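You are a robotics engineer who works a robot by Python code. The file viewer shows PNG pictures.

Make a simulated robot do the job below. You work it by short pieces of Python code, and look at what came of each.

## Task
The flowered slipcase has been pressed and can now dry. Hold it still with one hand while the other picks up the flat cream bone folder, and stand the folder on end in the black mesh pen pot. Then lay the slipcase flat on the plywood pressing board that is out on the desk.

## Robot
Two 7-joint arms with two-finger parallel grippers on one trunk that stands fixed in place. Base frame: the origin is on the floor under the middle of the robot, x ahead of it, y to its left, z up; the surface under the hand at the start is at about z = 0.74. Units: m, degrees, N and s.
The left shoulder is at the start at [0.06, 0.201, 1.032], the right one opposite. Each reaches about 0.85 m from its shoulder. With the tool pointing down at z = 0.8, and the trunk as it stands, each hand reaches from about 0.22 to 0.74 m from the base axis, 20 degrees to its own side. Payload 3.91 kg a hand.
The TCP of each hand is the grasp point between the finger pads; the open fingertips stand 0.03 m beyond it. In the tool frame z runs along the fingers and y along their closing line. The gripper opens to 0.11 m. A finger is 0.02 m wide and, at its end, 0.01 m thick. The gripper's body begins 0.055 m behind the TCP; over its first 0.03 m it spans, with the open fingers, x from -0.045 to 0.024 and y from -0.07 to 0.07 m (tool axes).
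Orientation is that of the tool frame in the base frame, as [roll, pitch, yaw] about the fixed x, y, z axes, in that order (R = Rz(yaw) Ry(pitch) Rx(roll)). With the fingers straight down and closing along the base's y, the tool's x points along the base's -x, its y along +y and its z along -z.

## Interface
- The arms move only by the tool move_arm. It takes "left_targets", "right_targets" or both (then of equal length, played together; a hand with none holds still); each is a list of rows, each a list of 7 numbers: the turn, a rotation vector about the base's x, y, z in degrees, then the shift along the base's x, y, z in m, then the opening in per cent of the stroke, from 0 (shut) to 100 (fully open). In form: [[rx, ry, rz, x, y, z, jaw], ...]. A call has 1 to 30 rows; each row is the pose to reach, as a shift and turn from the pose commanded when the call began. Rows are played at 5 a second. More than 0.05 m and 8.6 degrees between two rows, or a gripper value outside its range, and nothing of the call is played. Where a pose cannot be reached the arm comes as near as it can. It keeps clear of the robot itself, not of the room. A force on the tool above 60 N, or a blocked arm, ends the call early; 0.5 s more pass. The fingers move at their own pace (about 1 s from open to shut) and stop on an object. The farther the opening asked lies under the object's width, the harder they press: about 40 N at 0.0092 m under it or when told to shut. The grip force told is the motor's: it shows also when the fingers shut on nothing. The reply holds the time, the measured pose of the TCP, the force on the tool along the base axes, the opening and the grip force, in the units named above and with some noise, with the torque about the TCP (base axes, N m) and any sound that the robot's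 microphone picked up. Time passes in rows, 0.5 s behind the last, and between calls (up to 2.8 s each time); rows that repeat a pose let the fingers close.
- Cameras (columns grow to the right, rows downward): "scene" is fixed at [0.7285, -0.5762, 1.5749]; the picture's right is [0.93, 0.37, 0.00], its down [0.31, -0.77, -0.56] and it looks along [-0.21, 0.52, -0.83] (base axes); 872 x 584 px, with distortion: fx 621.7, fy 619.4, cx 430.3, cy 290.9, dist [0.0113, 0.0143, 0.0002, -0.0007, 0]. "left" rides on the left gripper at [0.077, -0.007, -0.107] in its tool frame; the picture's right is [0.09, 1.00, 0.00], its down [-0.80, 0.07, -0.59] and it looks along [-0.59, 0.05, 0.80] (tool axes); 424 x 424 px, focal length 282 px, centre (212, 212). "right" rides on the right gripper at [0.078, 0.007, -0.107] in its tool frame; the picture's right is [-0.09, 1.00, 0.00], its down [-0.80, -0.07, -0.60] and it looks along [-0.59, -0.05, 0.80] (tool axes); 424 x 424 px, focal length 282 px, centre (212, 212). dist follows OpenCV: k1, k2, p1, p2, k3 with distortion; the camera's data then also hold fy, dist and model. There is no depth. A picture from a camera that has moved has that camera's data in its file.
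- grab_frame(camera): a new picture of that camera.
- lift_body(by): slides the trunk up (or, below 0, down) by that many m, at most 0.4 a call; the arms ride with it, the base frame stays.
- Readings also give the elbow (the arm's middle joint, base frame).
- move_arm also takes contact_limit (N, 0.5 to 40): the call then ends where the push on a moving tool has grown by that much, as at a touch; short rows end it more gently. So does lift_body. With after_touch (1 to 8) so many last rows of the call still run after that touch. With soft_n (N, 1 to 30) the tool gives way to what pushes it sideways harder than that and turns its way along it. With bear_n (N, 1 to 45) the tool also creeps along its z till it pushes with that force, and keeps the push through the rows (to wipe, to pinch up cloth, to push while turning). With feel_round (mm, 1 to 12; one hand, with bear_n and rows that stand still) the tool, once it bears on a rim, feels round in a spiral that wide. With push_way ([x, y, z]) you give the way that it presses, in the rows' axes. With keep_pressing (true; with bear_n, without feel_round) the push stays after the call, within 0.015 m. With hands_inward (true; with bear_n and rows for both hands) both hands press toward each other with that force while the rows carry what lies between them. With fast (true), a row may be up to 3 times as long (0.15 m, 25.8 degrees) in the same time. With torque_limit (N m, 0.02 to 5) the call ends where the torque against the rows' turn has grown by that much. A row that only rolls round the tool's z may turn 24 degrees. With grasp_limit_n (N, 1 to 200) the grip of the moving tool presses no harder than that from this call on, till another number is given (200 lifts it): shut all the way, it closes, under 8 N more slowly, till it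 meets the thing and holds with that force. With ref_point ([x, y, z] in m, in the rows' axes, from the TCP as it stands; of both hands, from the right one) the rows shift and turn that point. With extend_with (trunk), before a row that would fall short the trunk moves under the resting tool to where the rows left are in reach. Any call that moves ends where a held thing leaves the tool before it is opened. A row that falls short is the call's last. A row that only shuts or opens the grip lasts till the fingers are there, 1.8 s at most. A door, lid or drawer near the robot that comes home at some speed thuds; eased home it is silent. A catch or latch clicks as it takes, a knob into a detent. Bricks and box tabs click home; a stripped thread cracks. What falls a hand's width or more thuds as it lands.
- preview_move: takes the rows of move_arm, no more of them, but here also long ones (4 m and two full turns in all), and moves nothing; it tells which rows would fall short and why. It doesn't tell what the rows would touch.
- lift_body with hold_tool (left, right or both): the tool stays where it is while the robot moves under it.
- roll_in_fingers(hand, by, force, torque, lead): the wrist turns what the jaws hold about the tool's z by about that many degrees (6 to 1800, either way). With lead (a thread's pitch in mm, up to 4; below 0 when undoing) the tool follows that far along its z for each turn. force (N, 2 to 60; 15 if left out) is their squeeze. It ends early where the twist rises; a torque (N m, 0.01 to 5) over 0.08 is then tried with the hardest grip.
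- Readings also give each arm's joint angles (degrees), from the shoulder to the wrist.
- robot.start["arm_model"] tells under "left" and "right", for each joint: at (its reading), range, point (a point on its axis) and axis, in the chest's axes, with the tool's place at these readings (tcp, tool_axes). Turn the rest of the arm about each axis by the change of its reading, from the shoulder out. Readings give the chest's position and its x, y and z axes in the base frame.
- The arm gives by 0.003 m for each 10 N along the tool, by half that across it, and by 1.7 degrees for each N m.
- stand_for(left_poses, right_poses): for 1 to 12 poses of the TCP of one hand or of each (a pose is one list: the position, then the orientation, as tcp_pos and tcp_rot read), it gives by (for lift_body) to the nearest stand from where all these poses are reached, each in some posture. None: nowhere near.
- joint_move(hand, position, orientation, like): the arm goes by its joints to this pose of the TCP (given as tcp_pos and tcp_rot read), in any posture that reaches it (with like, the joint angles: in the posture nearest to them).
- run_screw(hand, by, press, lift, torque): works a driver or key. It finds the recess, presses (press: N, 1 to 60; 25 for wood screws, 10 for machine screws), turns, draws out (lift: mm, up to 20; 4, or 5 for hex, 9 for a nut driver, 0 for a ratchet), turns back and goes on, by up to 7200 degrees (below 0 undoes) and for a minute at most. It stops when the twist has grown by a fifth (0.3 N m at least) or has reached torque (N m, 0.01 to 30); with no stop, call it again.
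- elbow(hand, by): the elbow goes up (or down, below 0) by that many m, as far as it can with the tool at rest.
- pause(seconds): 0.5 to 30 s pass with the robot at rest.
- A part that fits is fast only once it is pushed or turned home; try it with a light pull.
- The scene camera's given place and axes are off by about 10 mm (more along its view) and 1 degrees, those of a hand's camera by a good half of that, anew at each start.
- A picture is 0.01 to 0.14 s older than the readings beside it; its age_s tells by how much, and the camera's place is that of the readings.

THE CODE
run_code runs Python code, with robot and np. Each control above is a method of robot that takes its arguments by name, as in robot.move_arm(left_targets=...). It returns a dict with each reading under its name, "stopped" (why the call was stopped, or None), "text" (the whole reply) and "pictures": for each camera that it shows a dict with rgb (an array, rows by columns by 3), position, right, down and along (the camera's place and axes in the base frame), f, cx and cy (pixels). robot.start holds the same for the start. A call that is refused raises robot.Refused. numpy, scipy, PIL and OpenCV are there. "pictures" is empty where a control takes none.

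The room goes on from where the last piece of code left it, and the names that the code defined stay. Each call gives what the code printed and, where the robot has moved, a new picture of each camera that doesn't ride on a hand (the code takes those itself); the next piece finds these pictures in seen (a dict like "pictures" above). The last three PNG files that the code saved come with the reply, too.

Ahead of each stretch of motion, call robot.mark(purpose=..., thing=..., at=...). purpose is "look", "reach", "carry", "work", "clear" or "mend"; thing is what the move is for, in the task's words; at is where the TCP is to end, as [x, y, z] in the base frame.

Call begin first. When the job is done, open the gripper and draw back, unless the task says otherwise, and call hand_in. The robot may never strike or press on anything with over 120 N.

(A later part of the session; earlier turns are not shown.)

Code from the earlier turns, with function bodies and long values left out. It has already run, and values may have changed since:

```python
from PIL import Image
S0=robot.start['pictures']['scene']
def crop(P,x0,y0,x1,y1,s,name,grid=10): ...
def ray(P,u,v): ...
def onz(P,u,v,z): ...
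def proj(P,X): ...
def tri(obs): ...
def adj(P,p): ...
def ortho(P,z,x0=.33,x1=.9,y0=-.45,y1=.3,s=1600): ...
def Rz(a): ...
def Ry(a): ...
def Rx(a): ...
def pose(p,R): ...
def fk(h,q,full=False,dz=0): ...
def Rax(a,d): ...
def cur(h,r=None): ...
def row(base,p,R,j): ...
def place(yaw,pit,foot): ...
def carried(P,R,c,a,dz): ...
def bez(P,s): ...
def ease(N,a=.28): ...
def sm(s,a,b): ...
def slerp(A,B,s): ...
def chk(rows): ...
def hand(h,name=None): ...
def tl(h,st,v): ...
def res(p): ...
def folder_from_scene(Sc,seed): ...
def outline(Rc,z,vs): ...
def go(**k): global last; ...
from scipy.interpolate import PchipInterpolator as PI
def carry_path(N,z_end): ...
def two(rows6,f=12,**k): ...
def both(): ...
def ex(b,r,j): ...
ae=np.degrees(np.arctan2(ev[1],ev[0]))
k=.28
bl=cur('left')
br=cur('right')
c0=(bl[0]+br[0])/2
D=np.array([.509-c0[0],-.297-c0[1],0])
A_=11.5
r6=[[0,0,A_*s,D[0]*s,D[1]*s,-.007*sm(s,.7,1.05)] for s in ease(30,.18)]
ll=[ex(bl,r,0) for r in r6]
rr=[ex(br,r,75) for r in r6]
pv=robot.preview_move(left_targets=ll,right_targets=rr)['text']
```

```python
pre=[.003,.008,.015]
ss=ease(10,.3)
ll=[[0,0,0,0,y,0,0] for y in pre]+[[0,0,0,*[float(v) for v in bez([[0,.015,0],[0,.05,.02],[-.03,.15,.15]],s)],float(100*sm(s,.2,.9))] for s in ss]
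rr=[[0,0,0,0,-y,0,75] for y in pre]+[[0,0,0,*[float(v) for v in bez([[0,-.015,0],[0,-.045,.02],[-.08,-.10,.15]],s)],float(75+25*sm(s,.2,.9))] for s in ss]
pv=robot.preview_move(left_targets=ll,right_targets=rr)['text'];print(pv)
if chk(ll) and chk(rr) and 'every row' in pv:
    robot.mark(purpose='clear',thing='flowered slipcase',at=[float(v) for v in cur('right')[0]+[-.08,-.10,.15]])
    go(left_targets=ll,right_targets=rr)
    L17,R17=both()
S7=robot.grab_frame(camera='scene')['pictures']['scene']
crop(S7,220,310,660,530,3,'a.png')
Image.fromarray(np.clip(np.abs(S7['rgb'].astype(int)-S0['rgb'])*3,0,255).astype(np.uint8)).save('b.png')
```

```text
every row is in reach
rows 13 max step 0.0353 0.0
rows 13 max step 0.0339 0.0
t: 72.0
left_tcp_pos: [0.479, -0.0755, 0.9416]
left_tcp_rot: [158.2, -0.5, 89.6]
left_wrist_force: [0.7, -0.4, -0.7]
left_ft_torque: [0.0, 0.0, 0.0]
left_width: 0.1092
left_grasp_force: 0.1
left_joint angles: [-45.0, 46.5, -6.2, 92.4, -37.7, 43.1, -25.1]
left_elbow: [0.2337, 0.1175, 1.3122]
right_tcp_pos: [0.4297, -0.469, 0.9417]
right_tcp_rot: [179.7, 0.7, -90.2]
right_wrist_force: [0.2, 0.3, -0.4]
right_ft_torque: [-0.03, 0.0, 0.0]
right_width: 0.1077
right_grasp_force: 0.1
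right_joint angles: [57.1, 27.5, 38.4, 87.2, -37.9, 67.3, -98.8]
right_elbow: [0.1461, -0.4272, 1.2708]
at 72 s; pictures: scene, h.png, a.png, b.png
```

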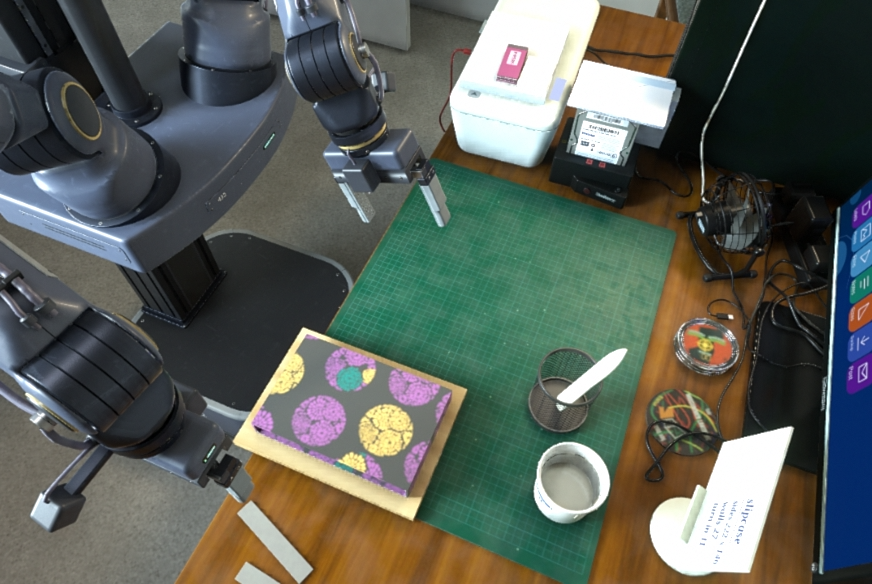

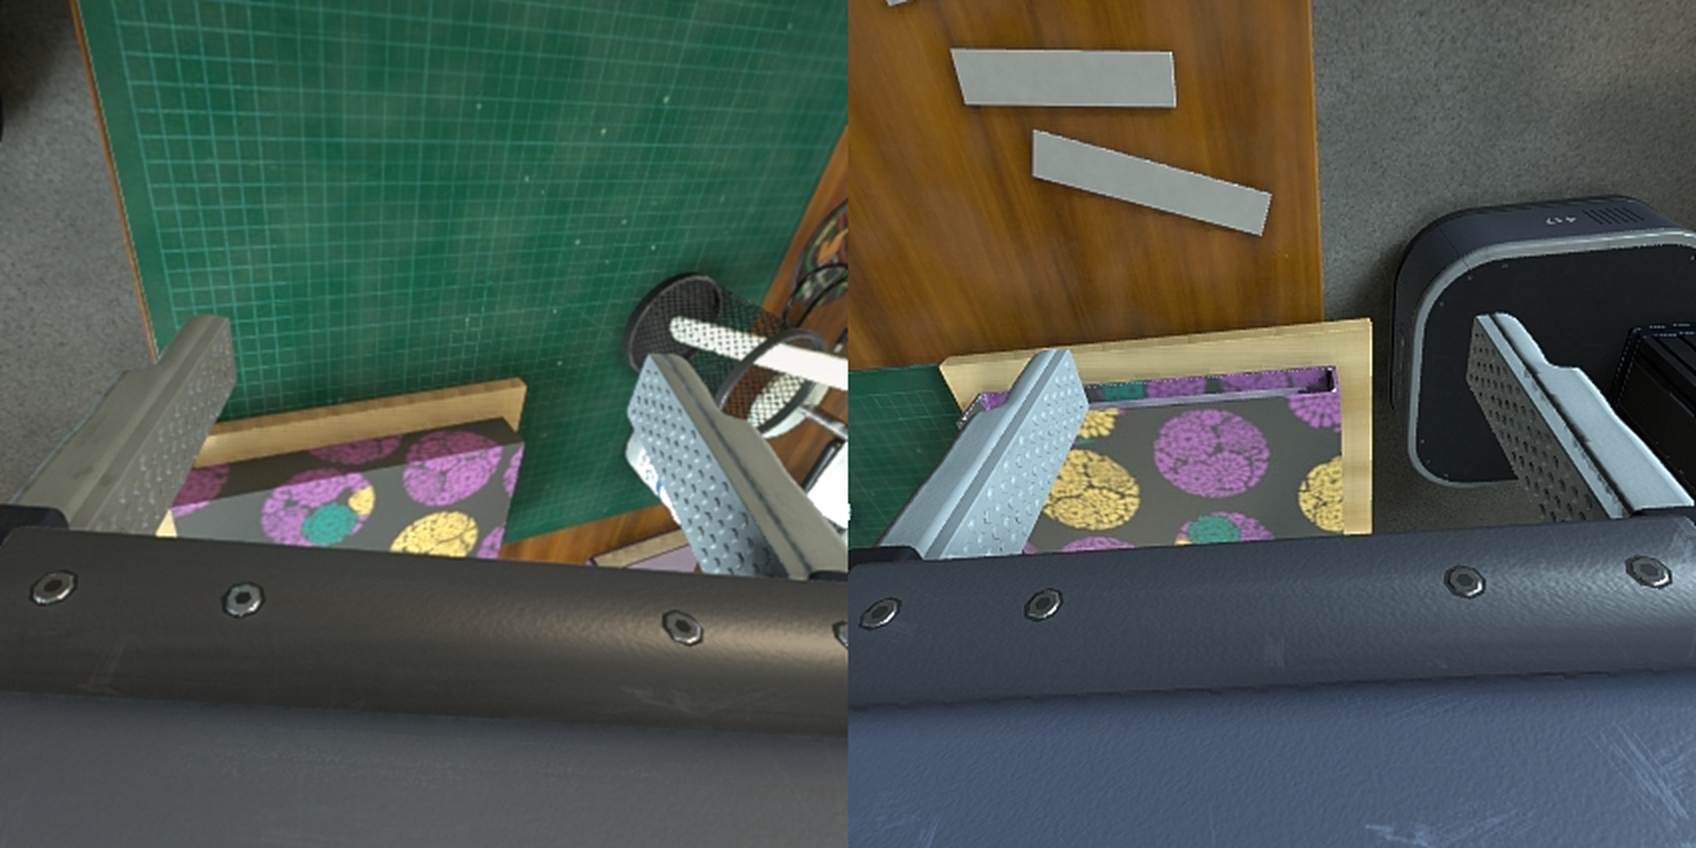

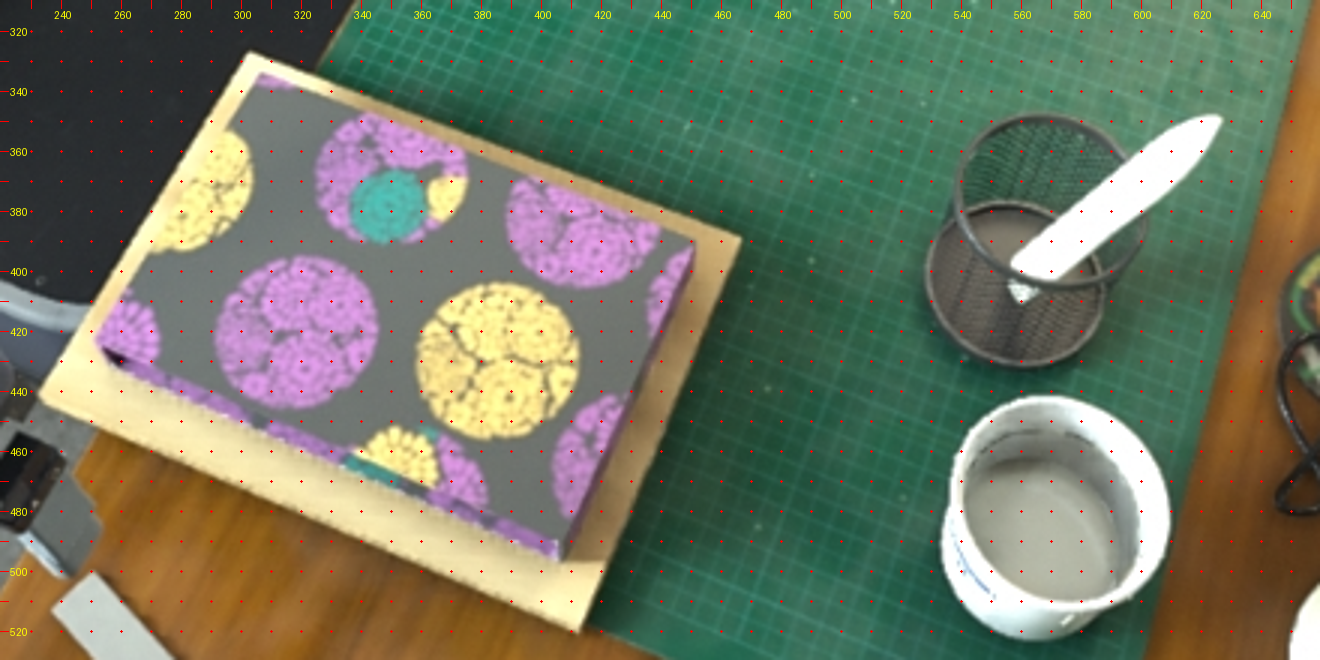

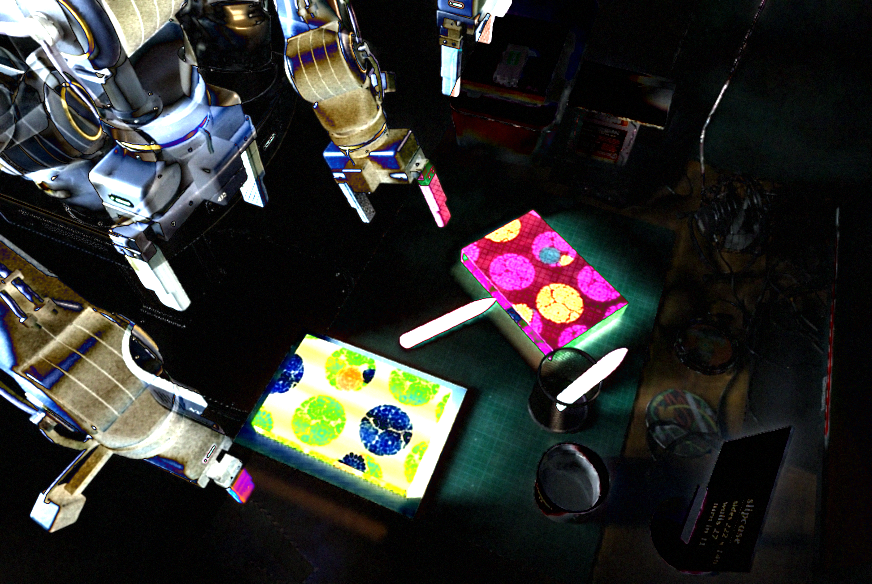

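Request:
hand_in()

```text
Handed in.
```

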